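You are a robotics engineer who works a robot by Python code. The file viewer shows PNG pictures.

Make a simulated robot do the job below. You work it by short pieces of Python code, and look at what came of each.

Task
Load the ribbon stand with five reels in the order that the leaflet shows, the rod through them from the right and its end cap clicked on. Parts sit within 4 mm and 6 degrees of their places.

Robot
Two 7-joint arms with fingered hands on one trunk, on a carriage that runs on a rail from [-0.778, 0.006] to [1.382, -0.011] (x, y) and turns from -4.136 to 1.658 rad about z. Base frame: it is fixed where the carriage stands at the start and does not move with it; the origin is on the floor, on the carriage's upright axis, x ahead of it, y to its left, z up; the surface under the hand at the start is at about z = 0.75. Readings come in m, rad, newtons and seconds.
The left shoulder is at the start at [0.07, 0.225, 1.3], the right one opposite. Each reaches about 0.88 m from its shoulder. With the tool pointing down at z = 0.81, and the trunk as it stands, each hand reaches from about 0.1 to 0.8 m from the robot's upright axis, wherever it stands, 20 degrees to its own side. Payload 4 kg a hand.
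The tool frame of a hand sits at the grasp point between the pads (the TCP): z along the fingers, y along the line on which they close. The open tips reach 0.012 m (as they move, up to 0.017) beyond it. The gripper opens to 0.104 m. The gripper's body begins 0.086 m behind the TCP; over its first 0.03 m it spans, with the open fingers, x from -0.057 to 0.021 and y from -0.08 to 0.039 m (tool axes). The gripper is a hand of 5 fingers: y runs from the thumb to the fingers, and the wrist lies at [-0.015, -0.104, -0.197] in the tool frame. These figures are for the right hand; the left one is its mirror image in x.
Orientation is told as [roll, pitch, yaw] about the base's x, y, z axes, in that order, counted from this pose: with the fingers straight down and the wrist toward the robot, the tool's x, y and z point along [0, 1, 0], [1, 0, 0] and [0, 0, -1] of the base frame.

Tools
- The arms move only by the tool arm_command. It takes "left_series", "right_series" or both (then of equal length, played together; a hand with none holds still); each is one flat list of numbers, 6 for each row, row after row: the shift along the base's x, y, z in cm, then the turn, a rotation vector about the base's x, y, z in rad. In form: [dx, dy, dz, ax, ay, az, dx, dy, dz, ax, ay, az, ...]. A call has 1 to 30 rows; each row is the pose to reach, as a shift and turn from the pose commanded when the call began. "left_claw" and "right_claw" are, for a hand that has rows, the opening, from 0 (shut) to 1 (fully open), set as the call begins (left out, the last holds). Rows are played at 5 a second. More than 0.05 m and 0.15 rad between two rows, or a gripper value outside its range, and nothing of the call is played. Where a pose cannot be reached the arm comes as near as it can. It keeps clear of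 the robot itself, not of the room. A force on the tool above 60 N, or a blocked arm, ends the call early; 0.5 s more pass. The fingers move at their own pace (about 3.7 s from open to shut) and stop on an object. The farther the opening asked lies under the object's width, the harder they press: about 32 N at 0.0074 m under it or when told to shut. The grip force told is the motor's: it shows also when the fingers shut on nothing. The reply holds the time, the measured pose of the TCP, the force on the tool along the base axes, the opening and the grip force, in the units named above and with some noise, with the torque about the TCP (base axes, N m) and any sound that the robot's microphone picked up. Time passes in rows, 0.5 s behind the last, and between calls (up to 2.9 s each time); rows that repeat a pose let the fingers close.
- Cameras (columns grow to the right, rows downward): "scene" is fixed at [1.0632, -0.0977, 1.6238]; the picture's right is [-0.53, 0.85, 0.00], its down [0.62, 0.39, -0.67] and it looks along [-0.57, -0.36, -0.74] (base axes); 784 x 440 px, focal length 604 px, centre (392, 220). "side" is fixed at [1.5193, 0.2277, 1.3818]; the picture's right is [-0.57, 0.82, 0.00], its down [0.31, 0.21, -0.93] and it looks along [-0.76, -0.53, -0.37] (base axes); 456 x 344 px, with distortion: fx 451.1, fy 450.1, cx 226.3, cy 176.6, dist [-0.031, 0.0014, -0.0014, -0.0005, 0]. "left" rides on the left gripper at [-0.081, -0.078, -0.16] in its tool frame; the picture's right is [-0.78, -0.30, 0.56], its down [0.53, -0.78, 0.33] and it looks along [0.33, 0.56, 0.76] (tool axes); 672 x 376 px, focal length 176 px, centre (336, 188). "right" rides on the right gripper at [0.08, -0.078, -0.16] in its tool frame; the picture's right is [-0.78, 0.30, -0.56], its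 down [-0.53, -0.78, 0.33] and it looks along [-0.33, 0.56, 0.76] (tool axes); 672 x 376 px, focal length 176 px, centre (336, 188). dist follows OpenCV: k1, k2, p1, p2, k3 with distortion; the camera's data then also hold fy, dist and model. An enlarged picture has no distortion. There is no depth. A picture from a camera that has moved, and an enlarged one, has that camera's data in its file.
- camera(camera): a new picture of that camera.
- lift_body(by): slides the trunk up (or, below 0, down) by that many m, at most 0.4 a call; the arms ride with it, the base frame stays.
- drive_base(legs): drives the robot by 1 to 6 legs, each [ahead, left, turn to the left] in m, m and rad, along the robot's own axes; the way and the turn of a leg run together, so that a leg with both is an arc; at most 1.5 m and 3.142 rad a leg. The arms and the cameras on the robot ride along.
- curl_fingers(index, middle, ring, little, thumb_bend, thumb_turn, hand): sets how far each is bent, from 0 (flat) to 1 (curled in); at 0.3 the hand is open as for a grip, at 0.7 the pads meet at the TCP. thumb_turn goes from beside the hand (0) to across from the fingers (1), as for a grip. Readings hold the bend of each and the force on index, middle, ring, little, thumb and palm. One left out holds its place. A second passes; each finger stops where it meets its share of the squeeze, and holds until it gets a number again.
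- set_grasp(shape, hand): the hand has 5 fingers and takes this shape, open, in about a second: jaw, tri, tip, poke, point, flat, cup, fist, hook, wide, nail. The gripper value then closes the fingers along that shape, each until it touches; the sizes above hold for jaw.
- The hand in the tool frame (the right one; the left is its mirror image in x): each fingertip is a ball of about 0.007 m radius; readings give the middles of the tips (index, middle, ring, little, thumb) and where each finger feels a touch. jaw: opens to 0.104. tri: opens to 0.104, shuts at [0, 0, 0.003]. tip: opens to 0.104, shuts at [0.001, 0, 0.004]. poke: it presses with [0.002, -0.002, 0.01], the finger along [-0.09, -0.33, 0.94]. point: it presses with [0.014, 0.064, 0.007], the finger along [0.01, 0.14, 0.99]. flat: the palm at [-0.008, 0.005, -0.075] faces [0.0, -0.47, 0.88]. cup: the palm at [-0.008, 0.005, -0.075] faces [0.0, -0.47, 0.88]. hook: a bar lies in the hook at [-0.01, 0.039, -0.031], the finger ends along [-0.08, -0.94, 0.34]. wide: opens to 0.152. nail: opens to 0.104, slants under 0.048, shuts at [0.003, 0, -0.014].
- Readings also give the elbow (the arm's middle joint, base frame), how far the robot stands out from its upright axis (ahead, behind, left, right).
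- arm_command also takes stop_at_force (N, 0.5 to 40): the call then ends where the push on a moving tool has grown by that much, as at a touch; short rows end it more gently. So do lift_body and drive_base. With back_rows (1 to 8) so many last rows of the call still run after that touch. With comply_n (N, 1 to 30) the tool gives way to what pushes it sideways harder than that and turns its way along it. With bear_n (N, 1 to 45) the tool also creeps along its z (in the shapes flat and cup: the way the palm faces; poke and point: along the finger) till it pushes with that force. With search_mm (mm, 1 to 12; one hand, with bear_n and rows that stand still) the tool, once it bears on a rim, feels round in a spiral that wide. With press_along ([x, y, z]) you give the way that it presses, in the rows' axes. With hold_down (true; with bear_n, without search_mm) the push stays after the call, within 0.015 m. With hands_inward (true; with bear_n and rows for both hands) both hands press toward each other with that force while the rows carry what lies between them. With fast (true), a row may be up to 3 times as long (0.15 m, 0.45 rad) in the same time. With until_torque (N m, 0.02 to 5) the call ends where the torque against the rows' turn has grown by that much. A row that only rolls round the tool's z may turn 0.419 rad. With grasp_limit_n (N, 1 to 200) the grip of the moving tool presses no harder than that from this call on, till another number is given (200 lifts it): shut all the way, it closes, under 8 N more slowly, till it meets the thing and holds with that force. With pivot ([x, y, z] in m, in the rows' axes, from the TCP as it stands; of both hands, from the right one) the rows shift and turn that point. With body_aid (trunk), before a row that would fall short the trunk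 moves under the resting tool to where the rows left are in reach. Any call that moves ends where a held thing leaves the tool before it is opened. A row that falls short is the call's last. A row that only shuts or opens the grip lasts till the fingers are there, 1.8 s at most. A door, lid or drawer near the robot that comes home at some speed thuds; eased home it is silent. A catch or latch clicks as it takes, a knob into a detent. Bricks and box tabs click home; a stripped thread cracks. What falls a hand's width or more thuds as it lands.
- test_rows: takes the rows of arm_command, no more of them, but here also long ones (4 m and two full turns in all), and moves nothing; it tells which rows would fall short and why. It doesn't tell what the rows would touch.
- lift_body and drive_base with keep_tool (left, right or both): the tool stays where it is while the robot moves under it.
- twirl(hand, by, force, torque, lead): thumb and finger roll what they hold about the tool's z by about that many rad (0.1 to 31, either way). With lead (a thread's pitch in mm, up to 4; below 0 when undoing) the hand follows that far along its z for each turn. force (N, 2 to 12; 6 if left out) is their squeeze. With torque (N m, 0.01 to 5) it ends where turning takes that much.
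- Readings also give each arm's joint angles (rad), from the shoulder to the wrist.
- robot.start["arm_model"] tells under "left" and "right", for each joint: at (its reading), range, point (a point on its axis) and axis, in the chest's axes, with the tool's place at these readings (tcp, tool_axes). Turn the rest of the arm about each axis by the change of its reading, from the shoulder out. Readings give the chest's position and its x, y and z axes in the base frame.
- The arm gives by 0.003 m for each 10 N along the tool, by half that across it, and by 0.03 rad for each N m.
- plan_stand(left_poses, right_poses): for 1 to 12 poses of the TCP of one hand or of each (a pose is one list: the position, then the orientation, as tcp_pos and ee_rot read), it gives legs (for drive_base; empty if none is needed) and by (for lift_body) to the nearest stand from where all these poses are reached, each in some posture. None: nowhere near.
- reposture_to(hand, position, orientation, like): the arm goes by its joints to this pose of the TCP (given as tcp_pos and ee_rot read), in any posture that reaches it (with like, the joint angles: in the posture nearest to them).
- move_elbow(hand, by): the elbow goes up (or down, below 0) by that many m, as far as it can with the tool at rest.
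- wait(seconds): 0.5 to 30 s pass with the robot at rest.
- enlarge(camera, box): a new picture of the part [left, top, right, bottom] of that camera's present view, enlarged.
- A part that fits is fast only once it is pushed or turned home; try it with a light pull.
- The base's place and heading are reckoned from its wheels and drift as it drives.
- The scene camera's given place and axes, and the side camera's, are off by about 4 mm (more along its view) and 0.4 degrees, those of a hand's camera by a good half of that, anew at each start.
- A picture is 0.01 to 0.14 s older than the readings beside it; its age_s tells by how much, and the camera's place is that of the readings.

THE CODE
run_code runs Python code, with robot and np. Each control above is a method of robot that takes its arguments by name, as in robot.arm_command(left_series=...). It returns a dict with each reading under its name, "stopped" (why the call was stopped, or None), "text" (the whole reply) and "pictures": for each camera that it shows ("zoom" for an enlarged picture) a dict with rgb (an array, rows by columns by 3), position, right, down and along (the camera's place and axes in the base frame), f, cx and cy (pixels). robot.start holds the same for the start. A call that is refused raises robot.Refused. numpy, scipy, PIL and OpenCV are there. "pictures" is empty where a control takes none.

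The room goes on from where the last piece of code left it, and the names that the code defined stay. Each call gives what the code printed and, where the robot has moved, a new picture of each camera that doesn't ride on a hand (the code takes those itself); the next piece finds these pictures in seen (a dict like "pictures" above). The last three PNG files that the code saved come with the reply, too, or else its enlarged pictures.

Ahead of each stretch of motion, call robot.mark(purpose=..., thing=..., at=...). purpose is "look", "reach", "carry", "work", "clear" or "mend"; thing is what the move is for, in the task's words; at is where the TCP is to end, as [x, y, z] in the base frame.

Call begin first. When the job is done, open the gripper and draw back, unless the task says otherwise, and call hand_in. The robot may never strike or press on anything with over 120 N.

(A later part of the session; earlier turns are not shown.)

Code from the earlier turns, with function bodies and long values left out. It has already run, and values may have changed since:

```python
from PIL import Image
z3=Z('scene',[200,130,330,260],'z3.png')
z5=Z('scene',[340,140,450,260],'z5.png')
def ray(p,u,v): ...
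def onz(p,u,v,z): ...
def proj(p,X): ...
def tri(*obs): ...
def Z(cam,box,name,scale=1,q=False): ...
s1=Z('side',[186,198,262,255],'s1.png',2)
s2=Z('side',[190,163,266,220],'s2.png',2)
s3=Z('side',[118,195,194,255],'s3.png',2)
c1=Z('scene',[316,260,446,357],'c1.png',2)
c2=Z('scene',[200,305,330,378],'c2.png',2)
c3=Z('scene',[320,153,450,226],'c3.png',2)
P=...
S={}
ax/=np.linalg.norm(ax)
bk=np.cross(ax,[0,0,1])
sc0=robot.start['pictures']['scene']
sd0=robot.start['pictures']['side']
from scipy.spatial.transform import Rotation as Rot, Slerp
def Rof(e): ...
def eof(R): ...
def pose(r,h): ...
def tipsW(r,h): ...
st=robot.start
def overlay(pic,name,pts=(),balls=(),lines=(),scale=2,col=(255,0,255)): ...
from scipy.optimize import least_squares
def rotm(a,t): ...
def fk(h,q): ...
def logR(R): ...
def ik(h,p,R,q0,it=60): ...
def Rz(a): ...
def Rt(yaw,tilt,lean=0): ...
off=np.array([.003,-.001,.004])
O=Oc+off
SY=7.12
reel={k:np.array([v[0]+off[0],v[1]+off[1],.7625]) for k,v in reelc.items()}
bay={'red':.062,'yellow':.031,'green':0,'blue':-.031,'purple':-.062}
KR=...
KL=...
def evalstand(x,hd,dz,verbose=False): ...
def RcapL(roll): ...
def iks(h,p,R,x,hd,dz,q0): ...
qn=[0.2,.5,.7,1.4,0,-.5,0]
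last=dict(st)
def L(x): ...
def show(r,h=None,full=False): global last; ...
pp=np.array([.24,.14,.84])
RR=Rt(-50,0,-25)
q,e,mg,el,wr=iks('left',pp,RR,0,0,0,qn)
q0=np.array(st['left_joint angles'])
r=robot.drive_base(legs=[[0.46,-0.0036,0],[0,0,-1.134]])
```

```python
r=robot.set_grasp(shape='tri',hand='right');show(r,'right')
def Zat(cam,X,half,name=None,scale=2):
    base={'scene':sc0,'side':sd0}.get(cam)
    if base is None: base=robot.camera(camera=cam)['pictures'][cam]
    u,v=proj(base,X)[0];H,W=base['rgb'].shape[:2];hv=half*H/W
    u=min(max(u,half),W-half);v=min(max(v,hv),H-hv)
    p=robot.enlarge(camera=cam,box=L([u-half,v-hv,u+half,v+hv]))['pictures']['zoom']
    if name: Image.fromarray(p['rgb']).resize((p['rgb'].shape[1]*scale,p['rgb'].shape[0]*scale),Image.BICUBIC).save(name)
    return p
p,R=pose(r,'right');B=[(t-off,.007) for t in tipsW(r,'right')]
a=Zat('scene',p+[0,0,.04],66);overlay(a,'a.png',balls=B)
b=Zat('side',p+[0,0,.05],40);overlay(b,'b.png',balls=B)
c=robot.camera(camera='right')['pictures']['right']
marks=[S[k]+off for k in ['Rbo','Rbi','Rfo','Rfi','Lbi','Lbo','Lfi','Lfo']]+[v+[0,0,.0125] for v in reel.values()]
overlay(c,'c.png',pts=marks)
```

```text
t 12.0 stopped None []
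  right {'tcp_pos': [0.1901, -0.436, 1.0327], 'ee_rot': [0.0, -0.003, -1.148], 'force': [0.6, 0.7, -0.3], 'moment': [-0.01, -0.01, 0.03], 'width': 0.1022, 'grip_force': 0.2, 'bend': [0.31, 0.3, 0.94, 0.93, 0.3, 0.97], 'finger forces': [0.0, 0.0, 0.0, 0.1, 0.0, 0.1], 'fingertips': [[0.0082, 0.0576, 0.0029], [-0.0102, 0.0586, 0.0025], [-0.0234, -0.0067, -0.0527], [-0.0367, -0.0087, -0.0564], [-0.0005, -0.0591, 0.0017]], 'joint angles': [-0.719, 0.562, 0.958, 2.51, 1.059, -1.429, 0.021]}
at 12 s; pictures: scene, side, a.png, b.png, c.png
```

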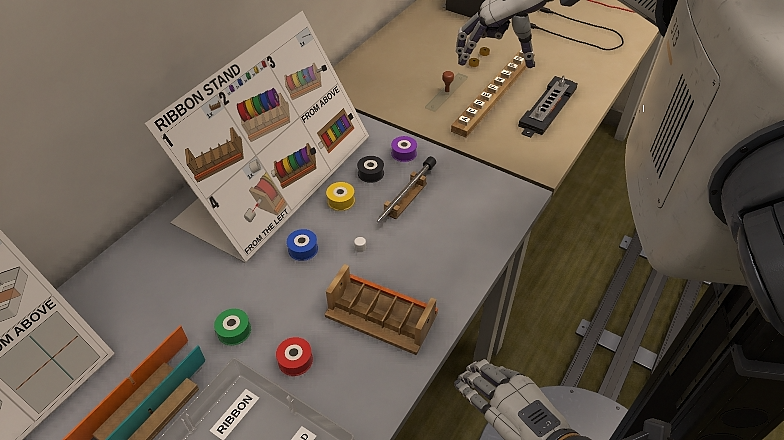

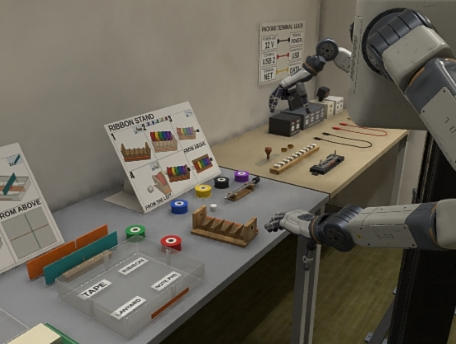

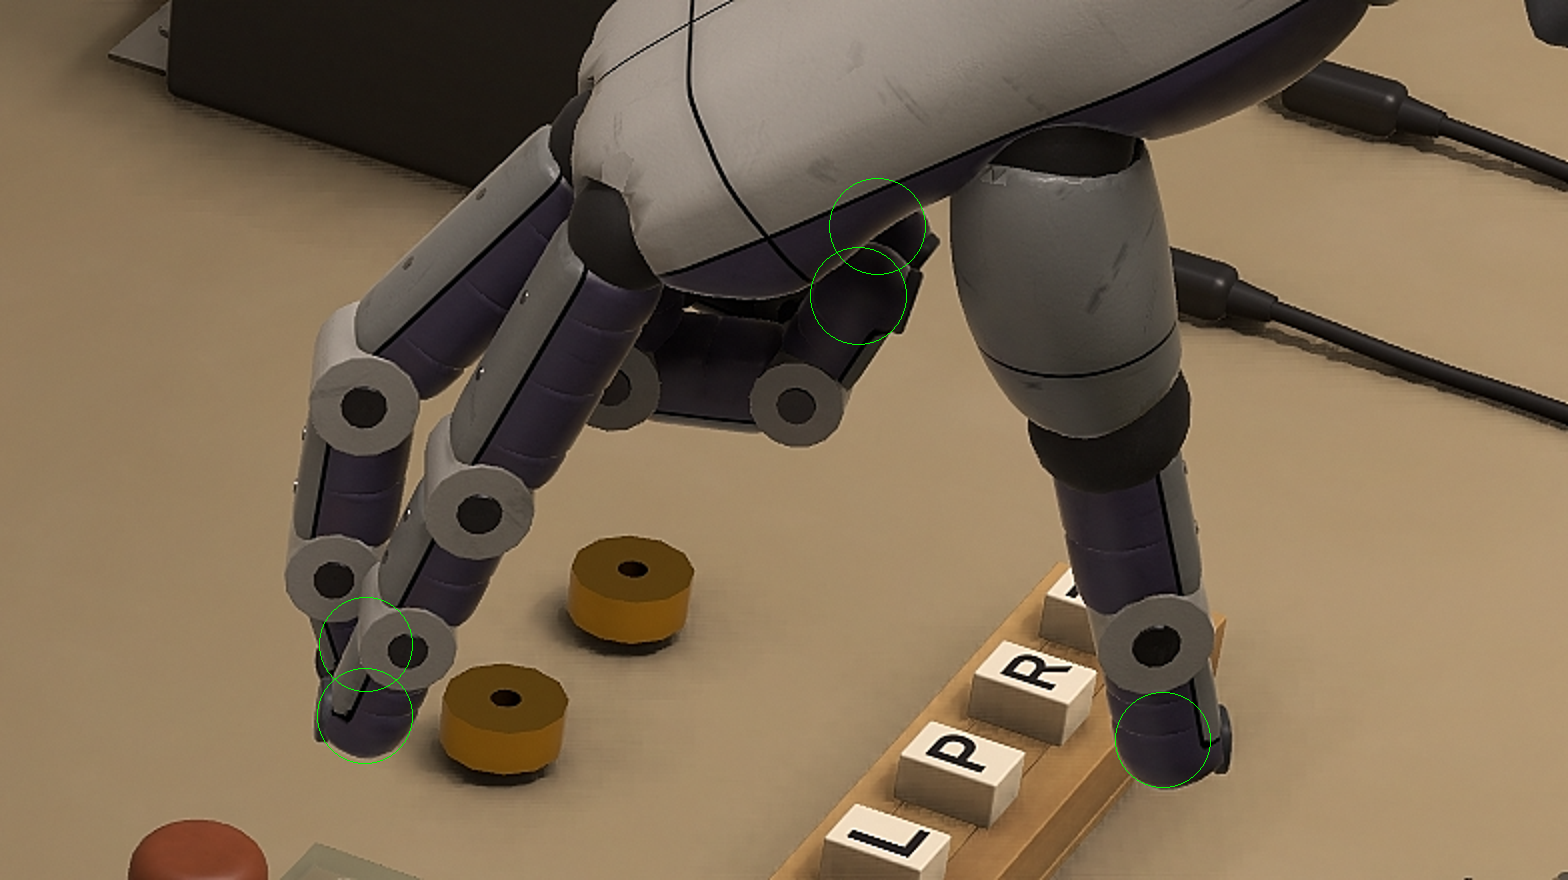

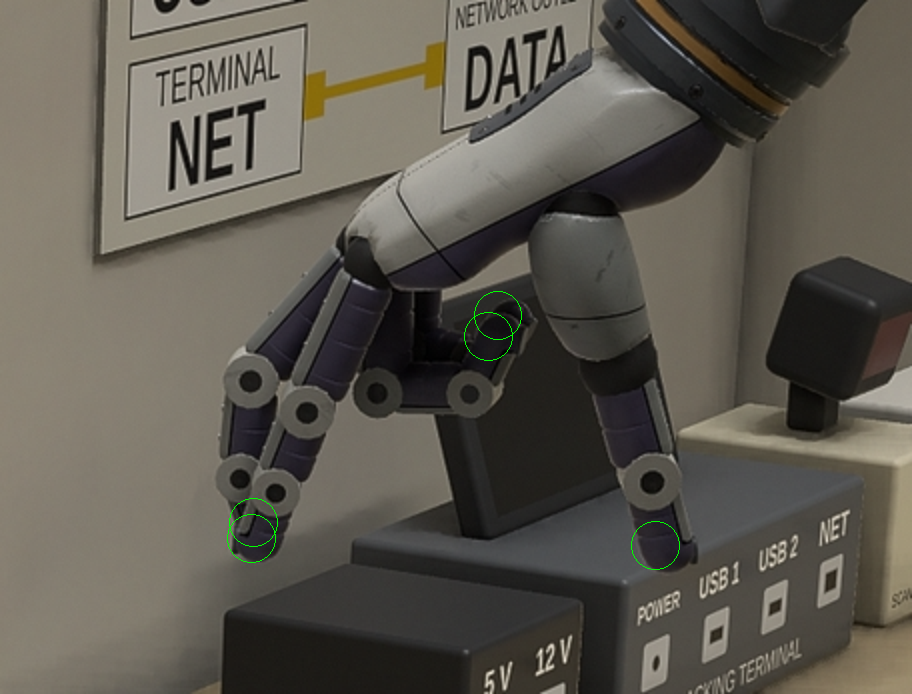

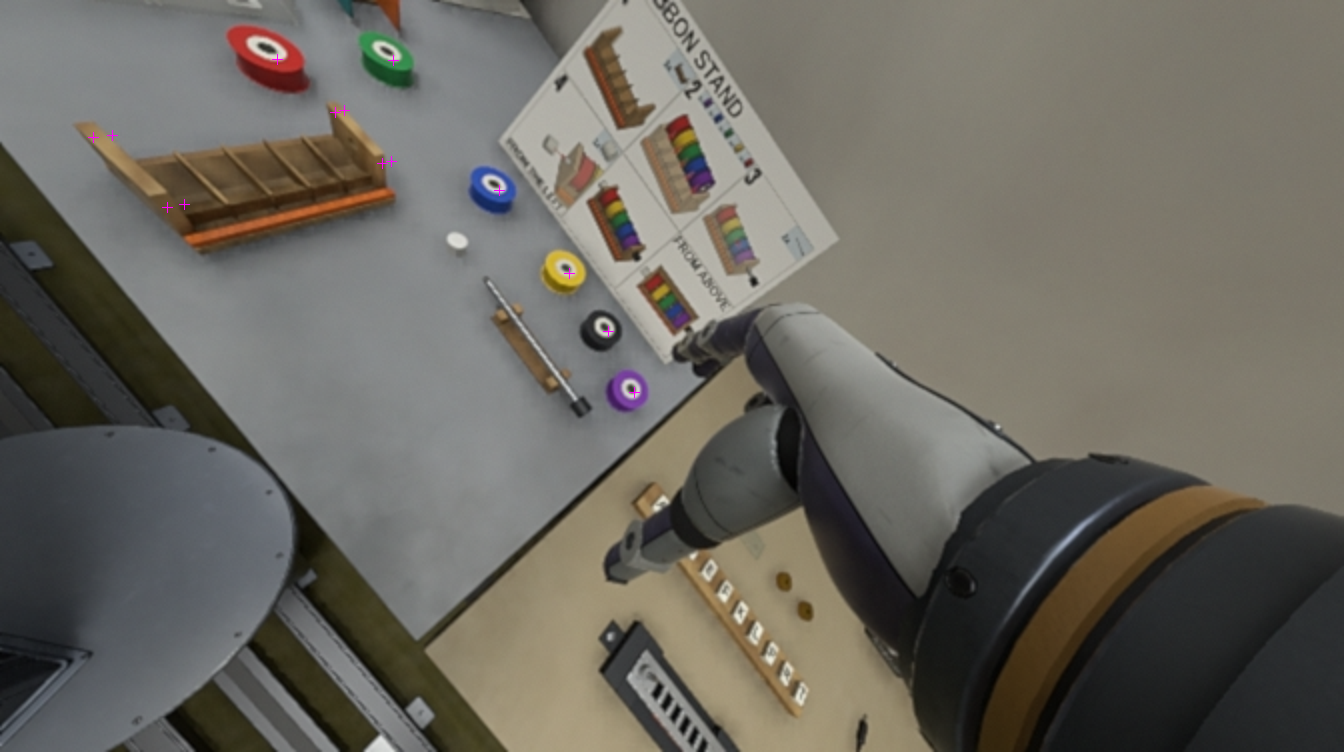

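```python
CAP={'rPIP':((612,387),(377,392)),'rDIP':((796,406),(469,393)),'tIP':((1157,646),(651,483)),'iPIP':((479,513),(306,412)),'iDIP':((407,651),(275,492)),'mPIP':((364,407),(250,380)),'mDIP':((334,580),(239,479)),'ttip':((1165,738),(660,546)),'itip':((366,710),(256,536)),'tMCP':((1108,412),(618,360)),'tbase':((1058,230),(582,255))}
for k,(u,v) in CAP.items():
    X,e=tri((a,u[0]/2,u[1]/2),(b,v[0]/2,v[1]/2));print(k,np.round(1000*R.T@(X+off-p),1),round(e[0]*1000,1))
pL,RL=pose(r,'left');B=[(t-off,.007) for t in tipsW(r,'left')]
a2=Zat('scene',pL+[0,0,.02],66);overlay(a2,'a.png',balls=B)
b2=Zat('side',pL+[0,0,.02],45);overlay(b2,'b.png',balls=B)
```

```text
rPIP [-25.   25.8 -34.6] 0.9
rDIP [-21.   -1.  -36.2] 1.1
tIP [  5.6 -55.7 -17.8] 0.9
iPIP [ 15.1  43.6 -36.5] 0.8
iDIP [ 14.1  51.7 -12.4] 0.8
mPIP [ -2.6  61.6 -41.4] 0.8
mDIP [ -4.5  63.6 -11.6] 0.7
ttip [ -2.  -59.9   2.2] 0.5
itip [ 7.2 57.   2.4] 0.6
tMCP [  1.2 -43.5 -52. ] 1.3
tbase [  7.7 -31.6 -82.8] 1.2
at 12 s; pictures: a.png, b.png
```

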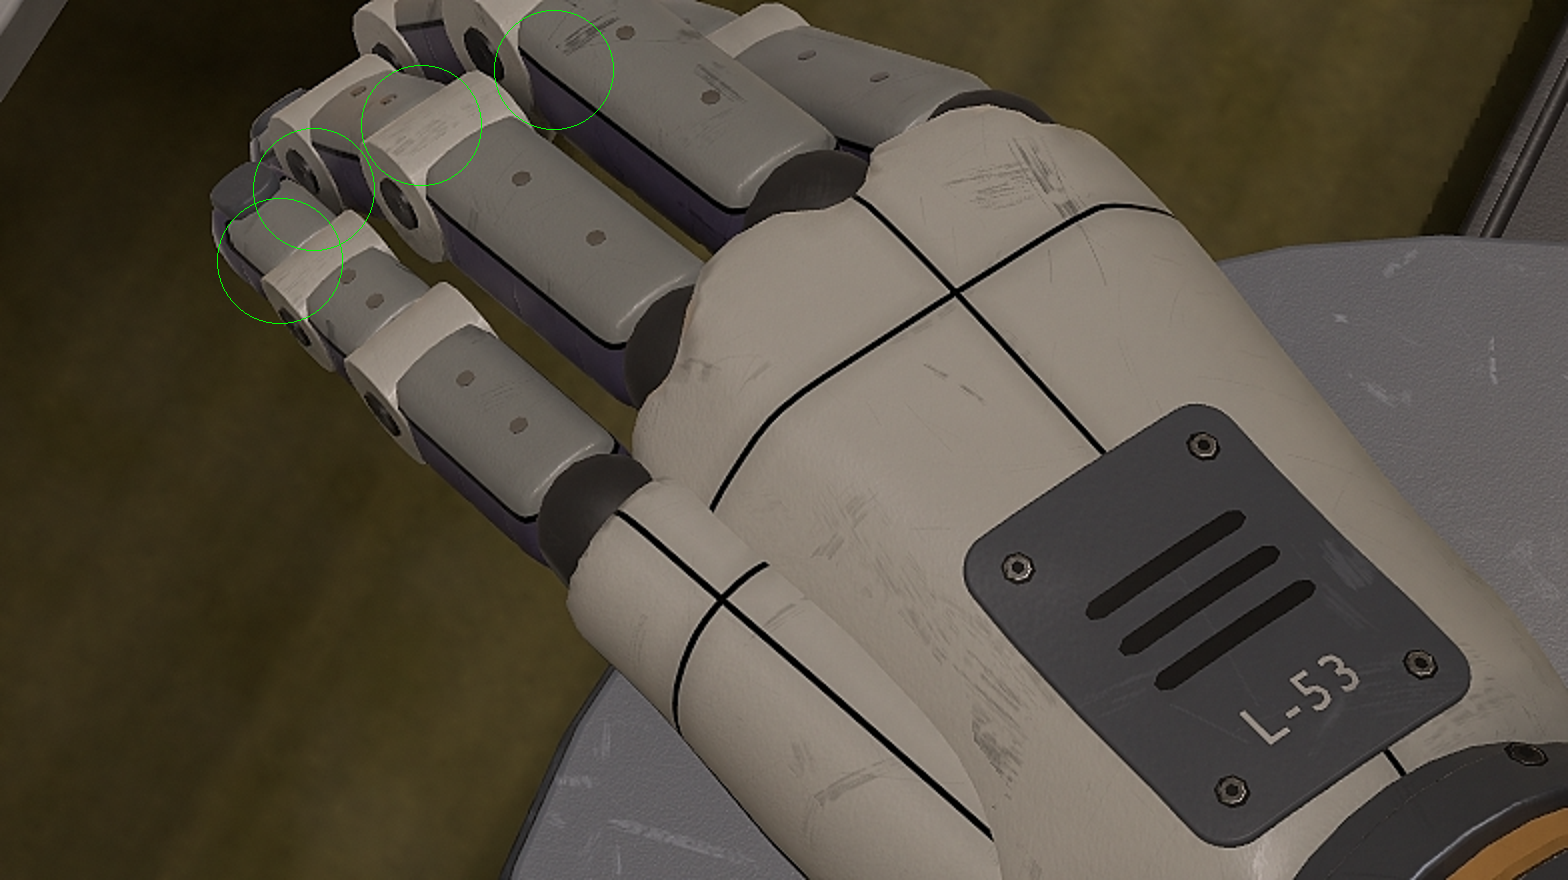

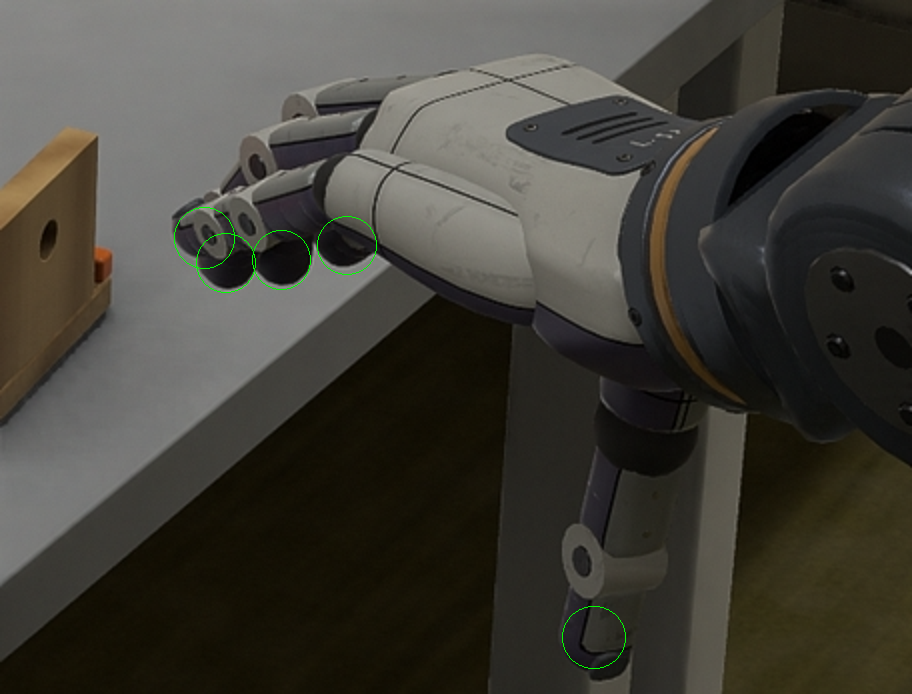

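```python
def meta(p): return {k:(np.array(v) if k in('position','right','down','along') else v) for k,v in p.items() if k!='rgb'}
OBS=[];KNOWN={};LEVEL={}
def addobs(pid,pic,u,v,sig=0.5,scale=2):  # sig in mm at the point
    OBS.append((pid,'scene' if pic['position'][0]<1.2 else 'side',meta(pic),u/scale,v/scale,sig))
for k,(u,v) in P.items(): addobs(k,c1,*u);addobs(k,s1,*v)
for k in ['Rbo','Rbi','Rfo','Rfi','Lbi','Lbo','Lfi','Lfo']:LEVEL[k]=0
for n,u,v in [('green',(c2,379,213),(s3,217,399)),('red',(c2,1130,571),(s3,629,523)),('yellow',(c3,245,467),(s2,157,302)),('black',(c3,611,140),(s2,377,201)),('blue',(z3,1032,746),(s3,723,95)),('purple',(z5,851,32),(s2,619,127))]:
    addobs(n,*u,sig=.4);addobs(n,*v,sig=.4);LEVEL[n]=1
for k,(u,v) in CAP.items():
    if k not in('tMCP','tbase'):addobs('h1'+k,a,*u);addobs('h1'+k,b,*v)
T=tipsW(r,'right');KNOWN['h1ttip']=(T[4],1);KNOWN['h1itip']=(T[0],1)
T=tipsW(r,'left')
for i,uv in enumerate([(347,238),(281,256),(225,260),(203,235),(592,634)]): addobs('L%d'%i,b2,*uv,sig=1);KNOWN['L%d'%i]=(T[i],1)
addobs('L3',a2,272,228,sig=1.5);addobs('L2',a2,310,152,sig=1.5)
CC={'scene':np.zeros(6),'side':np.zeros(6)}
def fix(p,cc=None):
    n='scene' if p['position'][0]<1.2 else 'side';c=(cc or CC)[n];Q=Rot.from_rotvec(c[3:]).as_matrix();q=dict(p)
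    q['position']=np.array(p['position'])+c[:3]
    for k in('right','down','along'):q[k]=Q@np.array(p[k])
    return q
def BA():
    global CC,PT
    ids=sorted({o[0] for o in OBS});X0=[]
    for i in ids:
        ob=[(o[2],o[3],o[4]) for o in OBS if o[0]==i]
        X0.append(KNOWN[i][0] if i in KNOWN else tri(*ob)[0])
    ix={k:i for i,k in enumerate(ids)}
    def res(x):
        cc={'scene':x[:6],'side':x[6:12]};X=x[14:].reshape(-1,3);out=[]
        Q={n:Rot.from_rotvec(c[3:]).as_matrix() for n,c in cc.items()}
        for pid,n,m,u,v,s in OBS:
            Y=Q[n].T@(X[ix[pid]]-m['position']-cc[n][:3]);zc=Y@m['along']
            out+=[(Y@m['right']-(u-m['cx'])/m['f']*zc)*1000/s,(Y@m['down']-(v-m['cy'])/m['f']*zc)*1000/s]
        for k,(Y,s) in KNOWN.items():out+=list((X[ix[k]]-Y)*1000/s)
        for k,l in LEVEL.items():out.append((X[ix[k]][2]-x[12+l])*1000/.1)
        for c in cc.values():out+=list(c[:3]/.006)+list(c[3:]/.008)
        return np.array(out)
    s=least_squares(res,np.r_[np.zeros(12),.81,.775,np.ravel(X0)],x_scale=.001,loss='soft_l1',max_nfev=30)
    CC={'scene':s.x[:6],'side':s.x[6:12]};PT={k:s.x[14:].reshape(-1,3)[i] for k,i in ix.items()}
    print('rms',np.sqrt(np.mean(s.fun**2)),CC,s.x[12:14])
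    for k,(Y,sg) in KNOWN.items():print(k,np.round((PT[k]-Y)*1000,1),end='; ')
    print()
BA()
def standframe():
    global O,ax,bk,SY
    W=['Rbo','Rbi','Rfo','Rfi','Lbi','Lbo','Lfi','Lfo']
    ctr=np.mean([PT[k] for k in W],0);ax=np.mean([PT[k] for k in W[4:]],0)-np.mean([PT[k] for k in W[:4]],0);ax[2]=0;ax/=np.linalg.norm(ax);bk=np.cross(ax,[0,0,1])
    O=np.r_[ctr[:2],(PT['hR'][2]+PT['hL'][2])/2];SY=np.degrees(np.arctan2(bk[1],bk[0]));print('O',O,SY)
standframe()
def loc(X): X=np.array(X)-O;return np.round(1000*np.array([X@bk,X@ax,X[2]]),1)
for k in P:print(k,loc(PT[k]),end='; ')
for k in reel:print(k,PT[k])
def circle(c,n,rad,N=60):
    n=np.array(n,float);n/=np.linalg.norm(n);u=np.cross(n,[.3,.5,.81]);u/=np.linalg.norm(u);v=np.cross(n,u);t=np.linspace(0,2*np.pi,N)
    return np.array(c)+rad*(np.outer(np.cos(t),u)+np.outer(np.sin(t),v))
UP=np.array([0,0,1.])
LN=[circle(PT[k]-UP*h,UP,.028) for k in reel for h in(0,.025)]
overlay(fix(c2),'a.png',lines=LN);overlay(fix(s2),'b.png',lines=LN)
```

```text
rms 0.24839486891951146 {'scene': array([ 0.0065,  0.0001,  0.0075,  0.0024, -0.0007,  0.0008]), 'side': array([ 0.0013, -0.0005, -0.0026,  0.0009,  0.0048,  0.0026])} [0.8118 0.7757]
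h1ttip [ 0.2  0.2 -0.1]; h1itip [ 0.1 -0.1  0.2]; L0 [-0.2 -0.   0.4]; L1 [-0.   0.1 -0. ]; L2 [-0.2 -0.1 -0.2]; L3 [-0.  -0.  -0.3]; L4 [ 0.  -0.1  0. ]; 
O [ 0.5907 -0.42    0.7938] 6.905603447449747
Rbo [ 31.9 -85.7  18. ]; Rbi [ 31.7 -76.5  18. ]; Rfo [-31.8 -85.6  18. ]; Rfi [-31.8 -76.2  18. ]; Lbi [31.9 76.1 18. ]; Lbo [31.8 85.7 18. ]; Lfi [-31.9  76.4  18. ]; Lfo [-31.8  85.8  18. ]; Rbi0 [ 31.7 -76.7 -31.3]; Lbo0 [ 32.   85.7 -30.8]; d1b [ 27.6 -46.4  -9.9]; d2b [ 27.4 -15.4 -10.1]; d3b [ 27.4  15.7 -10.1]; d4b [ 27.3  46.5 -10. ]; d1f [-28.2 -47.1 -11.1]; d2f [-28.1 -16.1 -10.9]; d3f [-28.1  14.9 -10.9]; d4f [-27.9  46.  -10.9]; baseLb [ 43.7  85.3 -33.1]; baseLb0 [ 44.7  85.7 -40.4]; baseRb [ 43.1 -86.4 -34.3]; hR [ -0.4 -76.4  -0.1]; hL [-0.  85.7  0.1]; rampb [ 23.5 -76.4 -18. ]; rampf [-24.  -75.5 -17.4]; orangeLf [-44.8  85.2 -24.5]; red [ 0.7364 -0.4918  0.7757]
green [ 0.748  -0.6136  0.7757]
yellow [ 0.402  -0.6396  0.7757]
black [ 0.3032 -0.6327  0.7757]
blue [ 0.544  -0.6261  0.7757]
purple [ 0.2108 -0.6071  0.7757]
at 12 s; pictures: a.png, b.png
```

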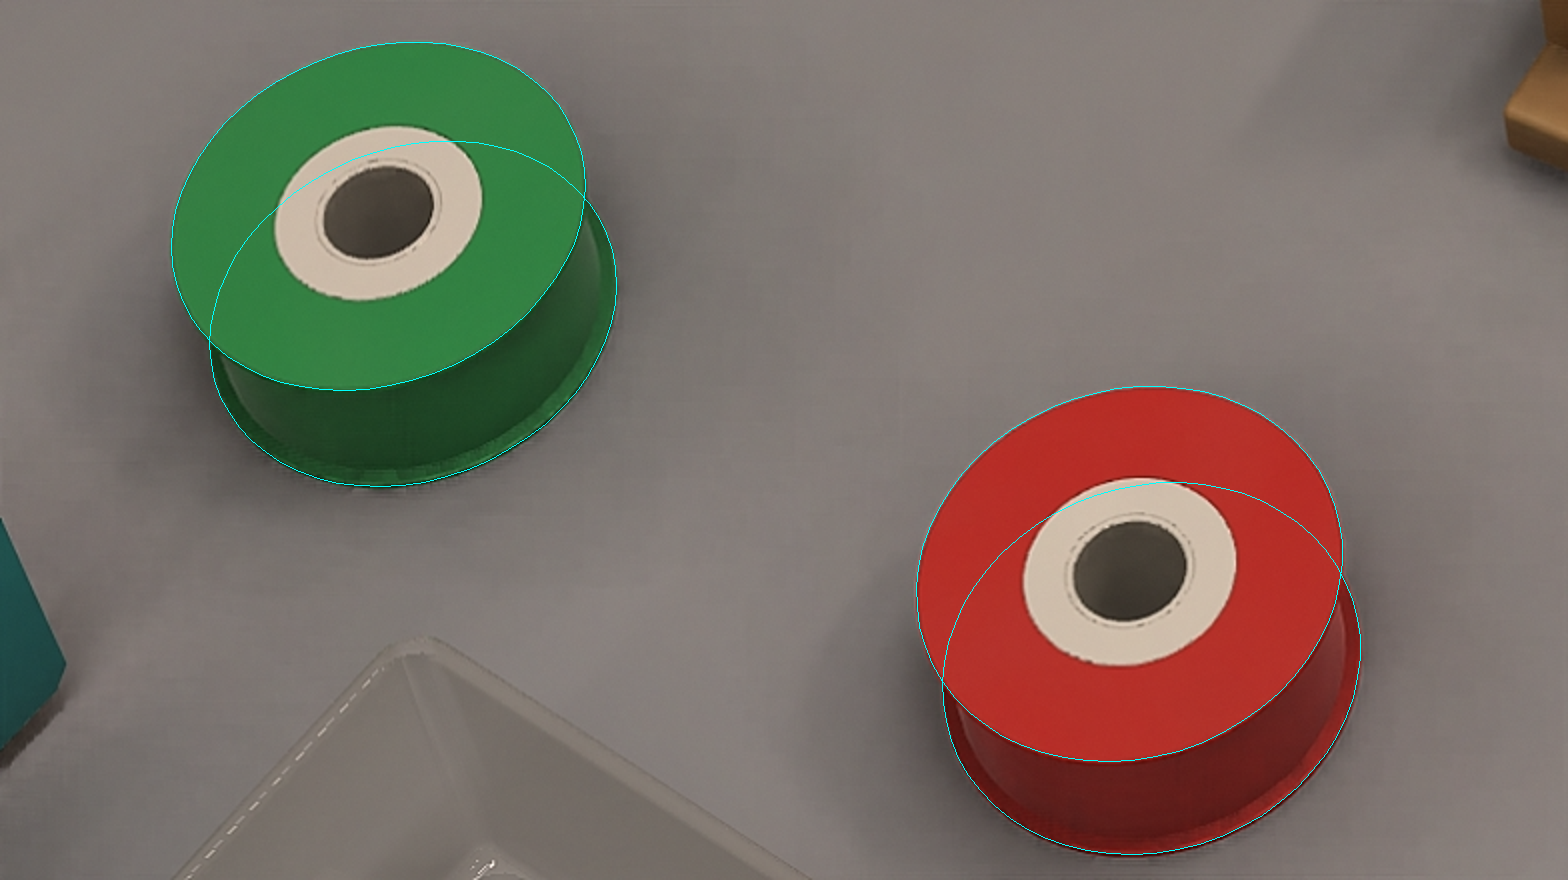

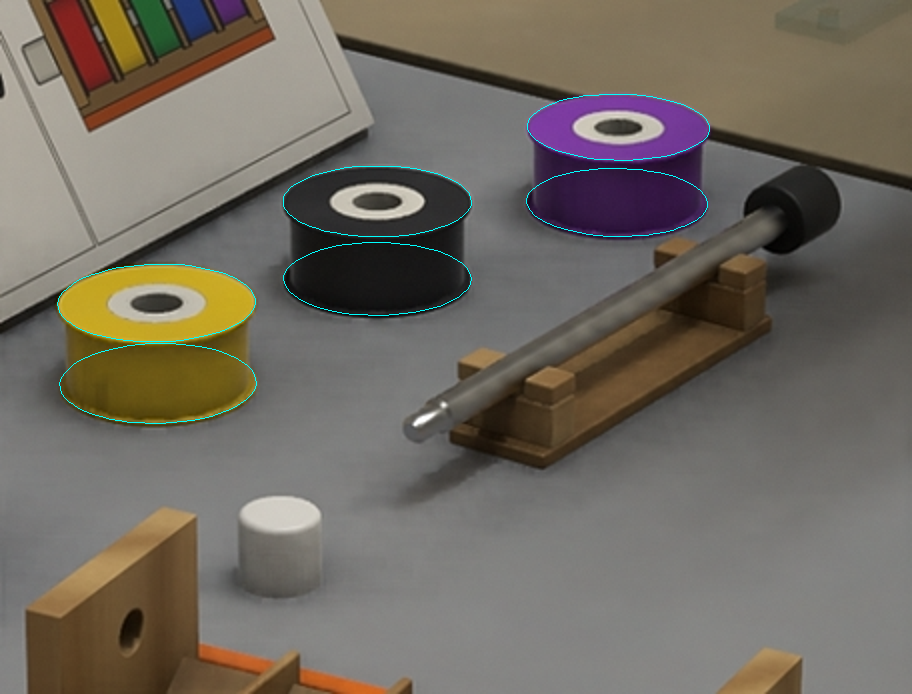

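```python
F0=fix(sc0);G0=fix(sd0);ZT=0.7507
print('box',onz(F0,235,358,.806),onz(F0,352,434,.806),onz(G0,205,264,.806))
print('teal',tri((F0,200,346),(G0,117,230)),'orange',tri((F0,181,326),(G0,107,225)))
LA=tri((F0,246,261),(G0,145,213))[0];LB=tri((F0,146,123),(G0,104,125))[0];LC=onz(F0,369,137,.753);print(LA,LB,LC)
reel={k:PT[k]-UP*.0125 for k in reel}
def handS(w,h='right',shape='tri'):
    w=w*1000;dz=2.5*(1-((w-33)/26)**2)
    C=[((12,30,-80,10),(9,30+(w-30)*.5,-36,8)),((9,30+(w-30)*.5,-36,8),(8,30+(w-30)*.8,-12+dz,7.5)),((8,30+(w-30)*.8,-12+dz,7.5),(8,w,3+dz,7)),
       ((-10,34,-81,10),(-10,62-(59-w)*.45,-40,8)),((-10,62-(59-w)*.45,-40,8),(-10,64-(59-w)*.85,-12+dz,7.5)),((-10,64-(59-w)*.85,-12+dz,7.5),(-10,w,3+dz,7)),
       ((-32,30,-80,10),(-31,26,-35,8)),((-31,26,-35,8),(-27,-1,-36,7.5)),((-27,-1,-36,7.5),(-23,-7,-53,7)),
       ((-48,22,-84,11),(-45,19,-47,8)),((-45,19,-47,8),(-41,-2,-43,7.5)),
       ((9,-28,-95,15),(3,-43+(59-w)*.45,-52,12)),((3,-43+(59-w)*.45,-52,10),(0,-55+(59-w)*.8,-18+dz,8.5)),((0,-55+(59-w)*.8,-18+dz,8.5),(0,-w,2+dz,7.2)),
       ((8,25,-84,14),(2,-40,-120,18)),((-44,15,-88,14),(-35,-40,-120,20)),((-15,-55,-135,36),(-15,-72,-153,42)),((-35,-104,-197,45),(5,-104,-197,45)),((25,-75,-160,10),(80,-84,-168,10)),((85,-86,-171,27),(85,-86,-171,27))]
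    X=np.vstack([np.linspace(a,b,6) for a,b in C])/1000
    if h=='left':X[:,0]*=-1
    return X
def sdbox(X,c,A,hs):
    q=np.abs((X-c)@A)-hs;return np.linalg.norm(np.maximum(q,0),axis=1)+np.minimum(q.max(1),0)
def sdcyl(X,c,n,rad,hh):
    t=(X-c)@n;rr=np.linalg.norm(X-c-np.outer(t,n),axis=1);q=np.stack([rr-rad,np.abs(t)-hh],1);return np.linalg.norm(np.maximum(q,0),axis=1)+np.minimum(q.max(1),0)
placed=[];gone=set()
def world(placed):
    A=np.stack([bk,ax,UP],1);I=np.eye(3);W={}
    W['table']=lambda X:sdbox(X,np.array([.5,-.6,ZT-.015]),I,np.array([1.5,.312,.015]))
    for s,n in((1,'wallL'),(-1,'wallR')):W[n]=lambda X,s=s:sdbox(X,O+ax*s*.081-UP*.008,A,np.array([.032,.005,.026]))
    for i,s in enumerate((-.0465,-.0155,.0155,.0465)):W['div%d'%i]=lambda X,s=s:sdbox(X,O+ax*s-UP*.022,A,np.array([.0285,.0015,.012]))
    W['base']=lambda X:sdbox(X,O-UP*.038,A,np.array([.045,.086,.005]));W['strip']=lambda X:sdbox(X,O-bk*.041-UP*.029,A,np.array([.004,.086,.005]))
    for k in reel:
        W[k]=(lambda X,k=k:sdcyl(X,O+ax*bay[k],ax,.028,.0125)) if k in placed else (lambda X,k=k:sdcyl(X,reel[k],UP,.028,.0125))
    u=(LC-LA);u[2]=0;u/=np.linalg.norm(u);v=LB-LA;v-=u*(v@u);lv=np.linalg.norm(v);v/=lv
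    W['leaflet']=lambda X:sdbox(X,LA+u*.21+v*lv/2,np.stack([u,v,np.cross(u,v)],1),np.array([.215,lv/2,.002]))
    W['box']=lambda X:sdbox(X,np.array([.94,-.43,.778]),I,np.array([.14,.12,.029]))
    W['rack']=lambda X:sdbox(X,np.array([.94,-.635,.778]),I,np.array([.135,.04,.03]))
    W['cradle']=lambda X:sdbox(X,np.array([.327,-.535,.762]),I,np.array([.06,.019,.012]))
    W['rod']=lambda X:np.minimum(sdcyl(X,np.array([.33,-.533,.772]),I[0],.005,.096),sdcyl(X,np.array([.228,-.534,.772]),I[0],.012,.011))
    W['cap']=lambda X:sdcyl(X,np.array([.482,-.537,.76]),UP,.01,.009)
    return W
def clear(p,R,w,h='right',skip=(),pl=None,extra=None,n=4):
    X=handS(w,h);Y=p+X[:,:3]@R.T;rad=X[:,3]
    if extra is not None:Y=np.vstack([Y,extra[:,:3]]);rad=np.r_[rad,extra[:,3]]
    out=[]
    for k,f in world(placed if pl is None else pl).items():
        if k in skip or k in gone:continue
        d=f(Y)-rad;out.append((round(float(d.min()*1000),1),k,int(d.argmin())//6))
    return sorted(out)[:n]
def chest(): return np.array(last['chest position']),np.array(last['chest axes']).T
def ikw(h,p,R,q0=None,it=40):
    c,Rb=chest();q,e,mg,pts=ik(h,Rb.T@(p-c),Rb.T@R,last[h+'_joint angles'] if q0 is None else q0,it)
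    fore=np.c_[np.linspace(Rb@pts[3]+c,Rb@pts[5]+c,6),np.linspace(.07,.05,6)]
    return q,e,mg,fore
GC=np.array([-.001,0,.0055])
def pickpose(k,yaw,tilt,hgt=.0148,eo=0.):
    R=Rt(yaw,tilt);e=R[:,2]*[1,1,0];e/=np.linalg.norm(e)
    return np.r_[reel[k][:2],ZT+hgt]-e*eo-R@GC,R
order=['red','yellow','green','blue','purple']
for i,k in enumerate(order):
    tl=45 if i<2 else -45
    for yaw in ((-20,7,30,50) if i<2 else (-30,-50,-70,-90,-110)):
        p,R=pickpose(k,yaw,tl);q,e,mg,fo=ikw('right',p,R,[.3,.5,-.7,1.4,.5,-.5,0])
        print(k,yaw,np.round(q,2),round(e,3),clear(p,R,.045,skip=(k,'table'),pl=order[:i],extra=fo,n=3))
    R=Rt(SY,-tl);p=O+ax*(bay[k]-np.sign(tl)*.0023)-R@GC;q,e,mg,fo=ikw('right',p,R,[.3,.5,-.7,1.4,.5,-.5,0])
    print('  place',np.round(q,2),clear(p,R,.035,skip=(k,),pl=order[:i],extra=fo))
```

```text
box [ 0.8038 -0.5474  0.806 ] [ 0.8058 -0.3286  0.806 ] [ 0.8125 -0.3197  0.806 ]
teal (array([ 0.8178, -0.6061,  0.8082]), [1.5343761386520335e-05, 1.5343761386429858e-05]) orange (array([ 0.8047, -0.6617,  0.8007]), [0.0007935216557441628, 0.000793521655743798])
[ 0.6264 -0.6946  0.7555] [ 0.6286 -0.8437  1.0146] [ 0.2087 -0.7005  0.753 ]
red -20 [ 0.45 -0.06 -1.14  1.1  -0.59 -0.98  0.37] 0.0 [(-5.5, 'box', 3), (44.7, 'base', 13), (58.1, 'wallR', 13)]
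red 7 [ 0.41  0.13 -1.07  1.28 -0.26 -0.58 -0.17] 0.0 [(0.2, 'wallL', 19), (3.5, 'box', 3), (39.0, 'base', 13)]
red 30 [ 0.64  0.3  -1.35  1.27  0.43 -0.28 -0.68] 0.0 [(6.0, 'wallL', 19), (13.3, 'box', 4), (18.7, 'div3', 19)]
red 50 [ 1.06  0.27 -2.01  1.13  0.26  0.18 -0.12] 0.0 [(23.1, 'box', 5), (25.2, 'div1', 19), (26.0, 'wallR', 11)]
  place [ 0.54  0.41 -0.99  1.2   1.72 -1.26 -0.68] [(2.2, 'div3', 5), (3.4, 'wallL', 2), (8.9, 'div1', 9), (9.9, 'div2', 6)]
yellow -20 [ 0.1   0.63 -0.6   1.54 -0.19 -0.5  -0.05] 0.0 [(22.8, 'black', 13), (30.8, 'cradle', 11), (31.3, 'leaflet', 5)]
yellow 7 [ 0.41  0.93 -1.1   1.43  0.51 -0.02 -0.58] 0.0 [(17.3, 'black', 13), (38.0, 'cradle', 11), (41.1, 'rod', 0)]
yellow 30 [ 0.81  0.95 -1.65  1.21  0.03  0.45 -0.08] 0.0 [(16.8, 'black', 12), (19.8, 'rod', 19), (30.1, 'leaflet', 13)]
yellow 50 [ 0.83  0.84 -1.58  0.91 -0.31  0.9   0.01] 0.0 [(18.2, 'leaflet', 13), (19.2, 'black', 11), (26.8, 'purple', 19)]
  place [ 0.6   0.36 -0.97  1.07  1.74 -1.31 -0.75] [(2.2, 'div2', 5), (3.6, 'wallR', 9), (8.9, 'div0', 9), (9.3, 'red', 2)]
green -30 [ 0.94 -0.1  -0.68  0.05  1.77 -1.   -0.91] 0.084 [(7.8, 'leaflet', 17), (8.1, 'rack', 2), (74.1, 'blue', 16)]
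green -50 [ 0.91 -0.11 -0.45  0.03  1.7  -0.72 -0.84] 0.033 [(16.5, 'rack', 2), (38.5, 'leaflet', 15), (57.2, 'blue', 16)]
green -70 [ 0.66  0.04 -0.71  0.61  1.34 -0.33  0.02] 0.0 [(29.0, 'rack', 2), (42.3, 'leaflet', 9), (52.9, 'wallR', 17)]
green -90 [ 0.47 -0.06 -0.47  0.84 -0.03 -0.32  1.26] 0.0 [(26.2, 'wallR', 16), (44.0, 'rack', 2), (48.4, 'box', 13)]
green -110 [ 0.43 -0.17 -0.47  0.83 -0.8  -0.55  2.1 ] 0.0 [(19.1, 'wallR', 16), (35.4, 'box', 13), (41.1, 'rack', 13)]
  place [ 0.03  0.47 -0.94  1.86 -0.33 -0.67 -0.25] [(-1.2, 'yellow', 1), (2.0, 'div2', 2), (6.7, 'red', 0), (13.2, 'div1', 5)]
blue -30 [ 0.91  0.2  -0.6   0.03  1.78 -1.26 -1.09] 0.026 [(-11.8, 'leaflet', 9), (53.5, 'cap', 13), (90.9, 'black', 17)]
blue -50 [ 0.56  0.35 -0.41  0.69  1.64 -0.93 -0.61] 0.0 [(-0.2, 'leaflet', 9), (46.7, 'cap', 13), (66.2, 'black', 17)]
blue -70 [ 0.35  0.45 -0.51  1.07  1.48 -0.52 -0.1 ] 0.0 [(10.6, 'leaflet', 4), (45.5, 'cap', 12), (63.9, 'cradle', 16)]
blue -90 [ 0.16  0.31 -0.3   1.29  0.63 -0.42  0.68] 0.0 [(13.3, 'leaflet', 4), (47.4, 'cap', 12), (50.1, 'rod', 16)]
blue -110 [ 0.06  0.06 -0.12  1.38 -0.16 -0.48  1.31] 0.0 [(20.9, 'leaflet', 5), (41.2, 'rod', 15), (43.9, 'cap', 15)]
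  place [ 0.1   0.48 -0.94  1.81 -0.25 -0.65 -0.28] [(-1.2, 'green', 1), (2.0, 'div1', 2), (6.7, 'yellow', 0), (13.2, 'div0', 5)]
purple -30 [ 0.76  0.67 -0.58  0.03  1.87 -1.66 -1.37] 0.045 [(15.4, 'leaflet', 9), (16.2, 'black', 2), (52.7, 'rod', 13)]
purple -50 [ 0.6   0.7  -0.13  0.12  1.73 -1.46 -1.21] 0.002 [(24.2, 'black', 2), (30.3, 'leaflet', 3), (37.4, 'rod', 13)]
purple -70 [ 0.06  0.67  0.2   0.84  1.78 -1.12 -0.74] 0.0 [(22.0, 'rod', 13), (31.5, 'leaflet', 4), (37.9, 'black', 2)]
purple -90 [ 0.35  1.2  -1.34  1.17  0.79  0.49  1.49] 0.0 [(10.5, 'rod', 13), (35.3, 'leaflet', 4), (50.0, 'cradle', 13)]
purple -110 [-0.36  0.88 -0.17  1.41  1.1  -0.    0.83] 0.0 [(8.4, 'rod', 13), (35.3, 'cradle', 13), (43.1, 'leaflet', 2)]
  place [ 0.17  0.48 -0.94  1.75 -0.16 -0.62 -0.3 ] [(-1.2, 'blue', 1), (2.0, 'div0', 2), (3.4, 'wallR', 5), (6.7, 'green', 0)]
at 12 s; pictures: none, as the robot has not moved
```

```python
from scipy.interpolate import PchipInterpolator
from scipy.spatial.transform import RotationSpline
def path(h,wps,step=.04,astep=.135,N=None,start=None):
    p0,Rc=start or pose(last,h);Ps=[p0]+[np.array(w[0]) for w in wps];Rs=[Rc]+[w[1] for w in wps]
    d=[max(np.linalg.norm(Ps[i+1]-Ps[i])/step,np.linalg.norm(logR(Rs[i+1]@Rs[i].T))/astep,1e-3) for i in range(len(wps))]
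    s=np.r_[0,np.cumsum(d)];f=PchipInterpolator(s,np.array(Ps));g=Slerp(s,Rot.from_matrix(np.array(Rs)))
    u=np.linspace(0,s[-1],400);pp=f(u);rr=g(u)
    c=np.r_[0,np.cumsum(np.maximum(np.linalg.norm(np.diff(pp,axis=0),axis=1)/step,(rr[1:]*rr[:-1].inv()).magnitude()/astep)+1e-9)]
    n=N or max(2,int(np.ceil(c[-1]+1.7)))
    v=np.ones(n)
    if n>=4:v[0]=.45;v[1]=.85;v[-2]=.7;v[-1]=.3
    else:v[-1]=.6
    uu=np.clip(np.interp(np.cumsum(v)/v.sum()*c[-1],c,u),0,s[-1])
    return [(f(x),g(x).as_matrix()) for x in uu]
def rows(h,poses,base=None):
    p0,Rc=base or pose(last,h);return L(np.ravel([np.r_[(p-p0)*100,logR(R@Rc.T)] for p,R in poses]))
def check(h,poses,w,skip=(),held=None):
    q=last[h+'_joint angles'];out=[]
    for i,(p,R) in enumerate(poses):
        q,e,mg,fo=ikw(h,p,R,q,12)
        if held is not None:fo=np.vstack([fo,np.c_[p+held[:,:3]@R.T,held[:,3]]])
        out.append((clear(p,R,w,h,skip=skip,extra=fo,n=1)[0],i))
    print(len(poses),'rows; nearest',sorted(out)[:4],'q',np.round(q,2))
    if len(poses)<=30:print(robot.test_rows(**{h+'_series':rows(h,poses)})['text'])
def go(h,poses,claw=None,quiet=False,**kw):
    base=pose(last,h)
    for i in range(0,len(poses),30):
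        a={h+'_series':rows(h,poses[i:i+30],base)};base=poses[min(i+29,len(poses)-1)]
        if claw is not None:a[h+'_claw']=claw
        r=robot.arm_command(**a,**kw);show(r,h)
        if r['stopped']:break
    return r
pk,Rk=pickpose('red',42,45,eo=.001)
PP=path('right',[(np.array([.5,-.47,.96]),Rt(5,28)),(pk+[-.02,0,.085],Rt(40,44)),(pk+[0,0,.025],Rk)])
check('right',PP,.045,skip=('red',))
```

```text
20 rows; nearest [((19.8, 'box', 5), 19), ((22.0, 'box', 5), 18), ((37.8, 'box', 5), 17), ((56.6, 'wallR', 13), 16)] q [ 0.59  0.32 -1.15  1.29  1.17 -0.43 -1.63]
right hand would fall short: row 1, 2, 3, 4, 5, 6, 7, 8, 9, 10 (row 1: joint 4 at its end (1 is at the shoulder); short by 0.007 m and 0.035 rad; another posture of the arm reaches the last pose; with body_aid the robot looks for a place from which the rows are in reach)
right fingertips at the last pose, as now bent (base frame): [[0.774, -0.445, 0.785], [0.783, -0.453, 0.797], [0.715, -0.475, 0.848], [0.717, -0.481, 0.86], [0.69, -0.526, 0.792]]
at 12 s; pictures: scene, side
```

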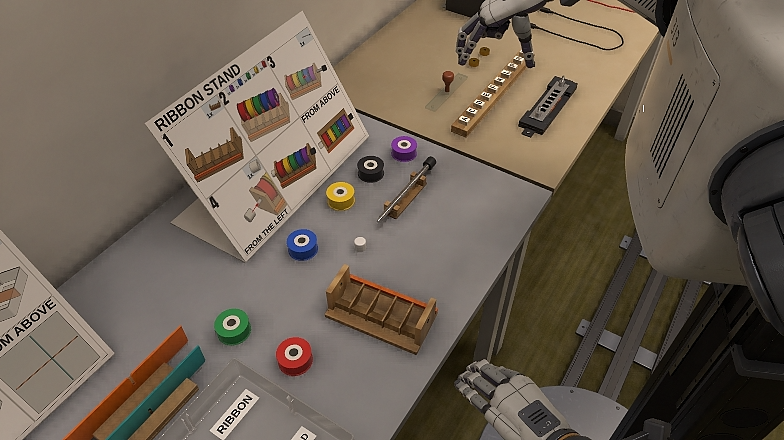

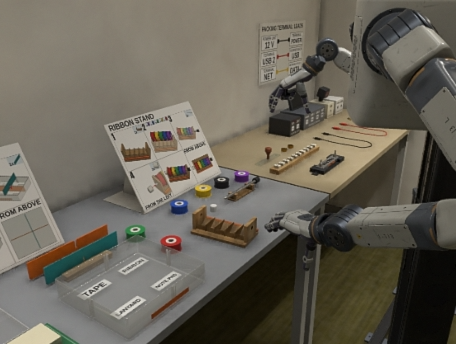

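```python
def check(h,poses,w,skip=(),held=None):
    q=last[h+'_joint angles'];out=[]
    for i,(p,R) in enumerate(poses):
        q,e,mg,fo=ikw(h,p,R,q,12)
        if held is not None:fo=np.vstack([fo,np.c_[p+held[:,:3]@R.T,held[:,3]]])
        out.append((clear(p,R,w,h,skip=skip,extra=fo,n=1)[0],i))
    print(len(poses),'rows; nearest',sorted(out)[:4],'q',np.round(q,2))
    t=robot.test_rows(**{h+'_series':rows(h,poses if len(poses)<=30 else poses[(len(poses)+1)%2::2])})['text'];print(t.split('\n')[0])
    return ('short' not in t),sorted(out)[0][0][0]
PP=path('right',[(np.array([.3,-.52,.94]),Rt(-45,6)),(np.array([.52,-.53,.90]),Rt(5,28)),(pk+[-.02,0,.09],Rt(38,43)),(pk+[0,0,.025],Rk)])
ok,cl=check('right',PP,.045,skip=('red',))
def look(X,h='right',lines=(),half=60,hs=38,hand=None):
    global A_,B_,C_
    Bl=[(t,.007) for t in tipsW(last,h)[[0,1,4]]] if h else []
    A_=Zat('scene',X,half);overlay(fix(A_),'a.png',balls=Bl,lines=lines)
    B_=Zat('side',X,hs);overlay(fix(B_),'b.png',balls=Bl,lines=lines)
    if hand: C_=Zat(hand[0],X,hand[1],'c.png')
if ok and cl>10:
    robot.mark(purpose='reach',thing='red reel',at=L(pk))
    r=go('right',PP,claw=.72)
    look(pk+[0,0,.03],half=66)
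```

```text
20 rows; nearest [((19.8, 'box', 5), 19), ((21.3, 'box', 5), 18), ((37.6, 'box', 5), 17), ((55.4, 'wallR', 13), 15)] q [ 0.58  0.31 -1.13  1.29  1.17 -0.44 -1.64]
every row is in reach
t 16.6 stopped None []
  right {'tcp_pos': [0.7334, -0.4872, 0.795], 'ee_rot': [-0.787, 0.006, 0.729], 'force': [-1.1, 0.0, -1.3], 'moment': [-0.01, -0.02, 0.02], 'width': 0.0762, 'grip_force': 0.1, 'bend': [0.41, 0.41, 0.95, 0.96, 0.41, 0.99], 'finger forces': [0.0, 0.1, 0.1, 0.1, 0.0, 0.1], 'fingertips': [[0.0093, 0.044, 0.0045], [-0.0088, 0.0441, 0.0036], [-0.0253, -0.0074, -0.055], [-0.0374, -0.008, -0.0619], [0.0002, -0.0463, 0.0025]], 'joint angles': [0.503, 0.269, -1.004, 1.3, 1.1, -0.522, -1.686]}
at 17 s; pictures: scene, side, a.png, b.png
```

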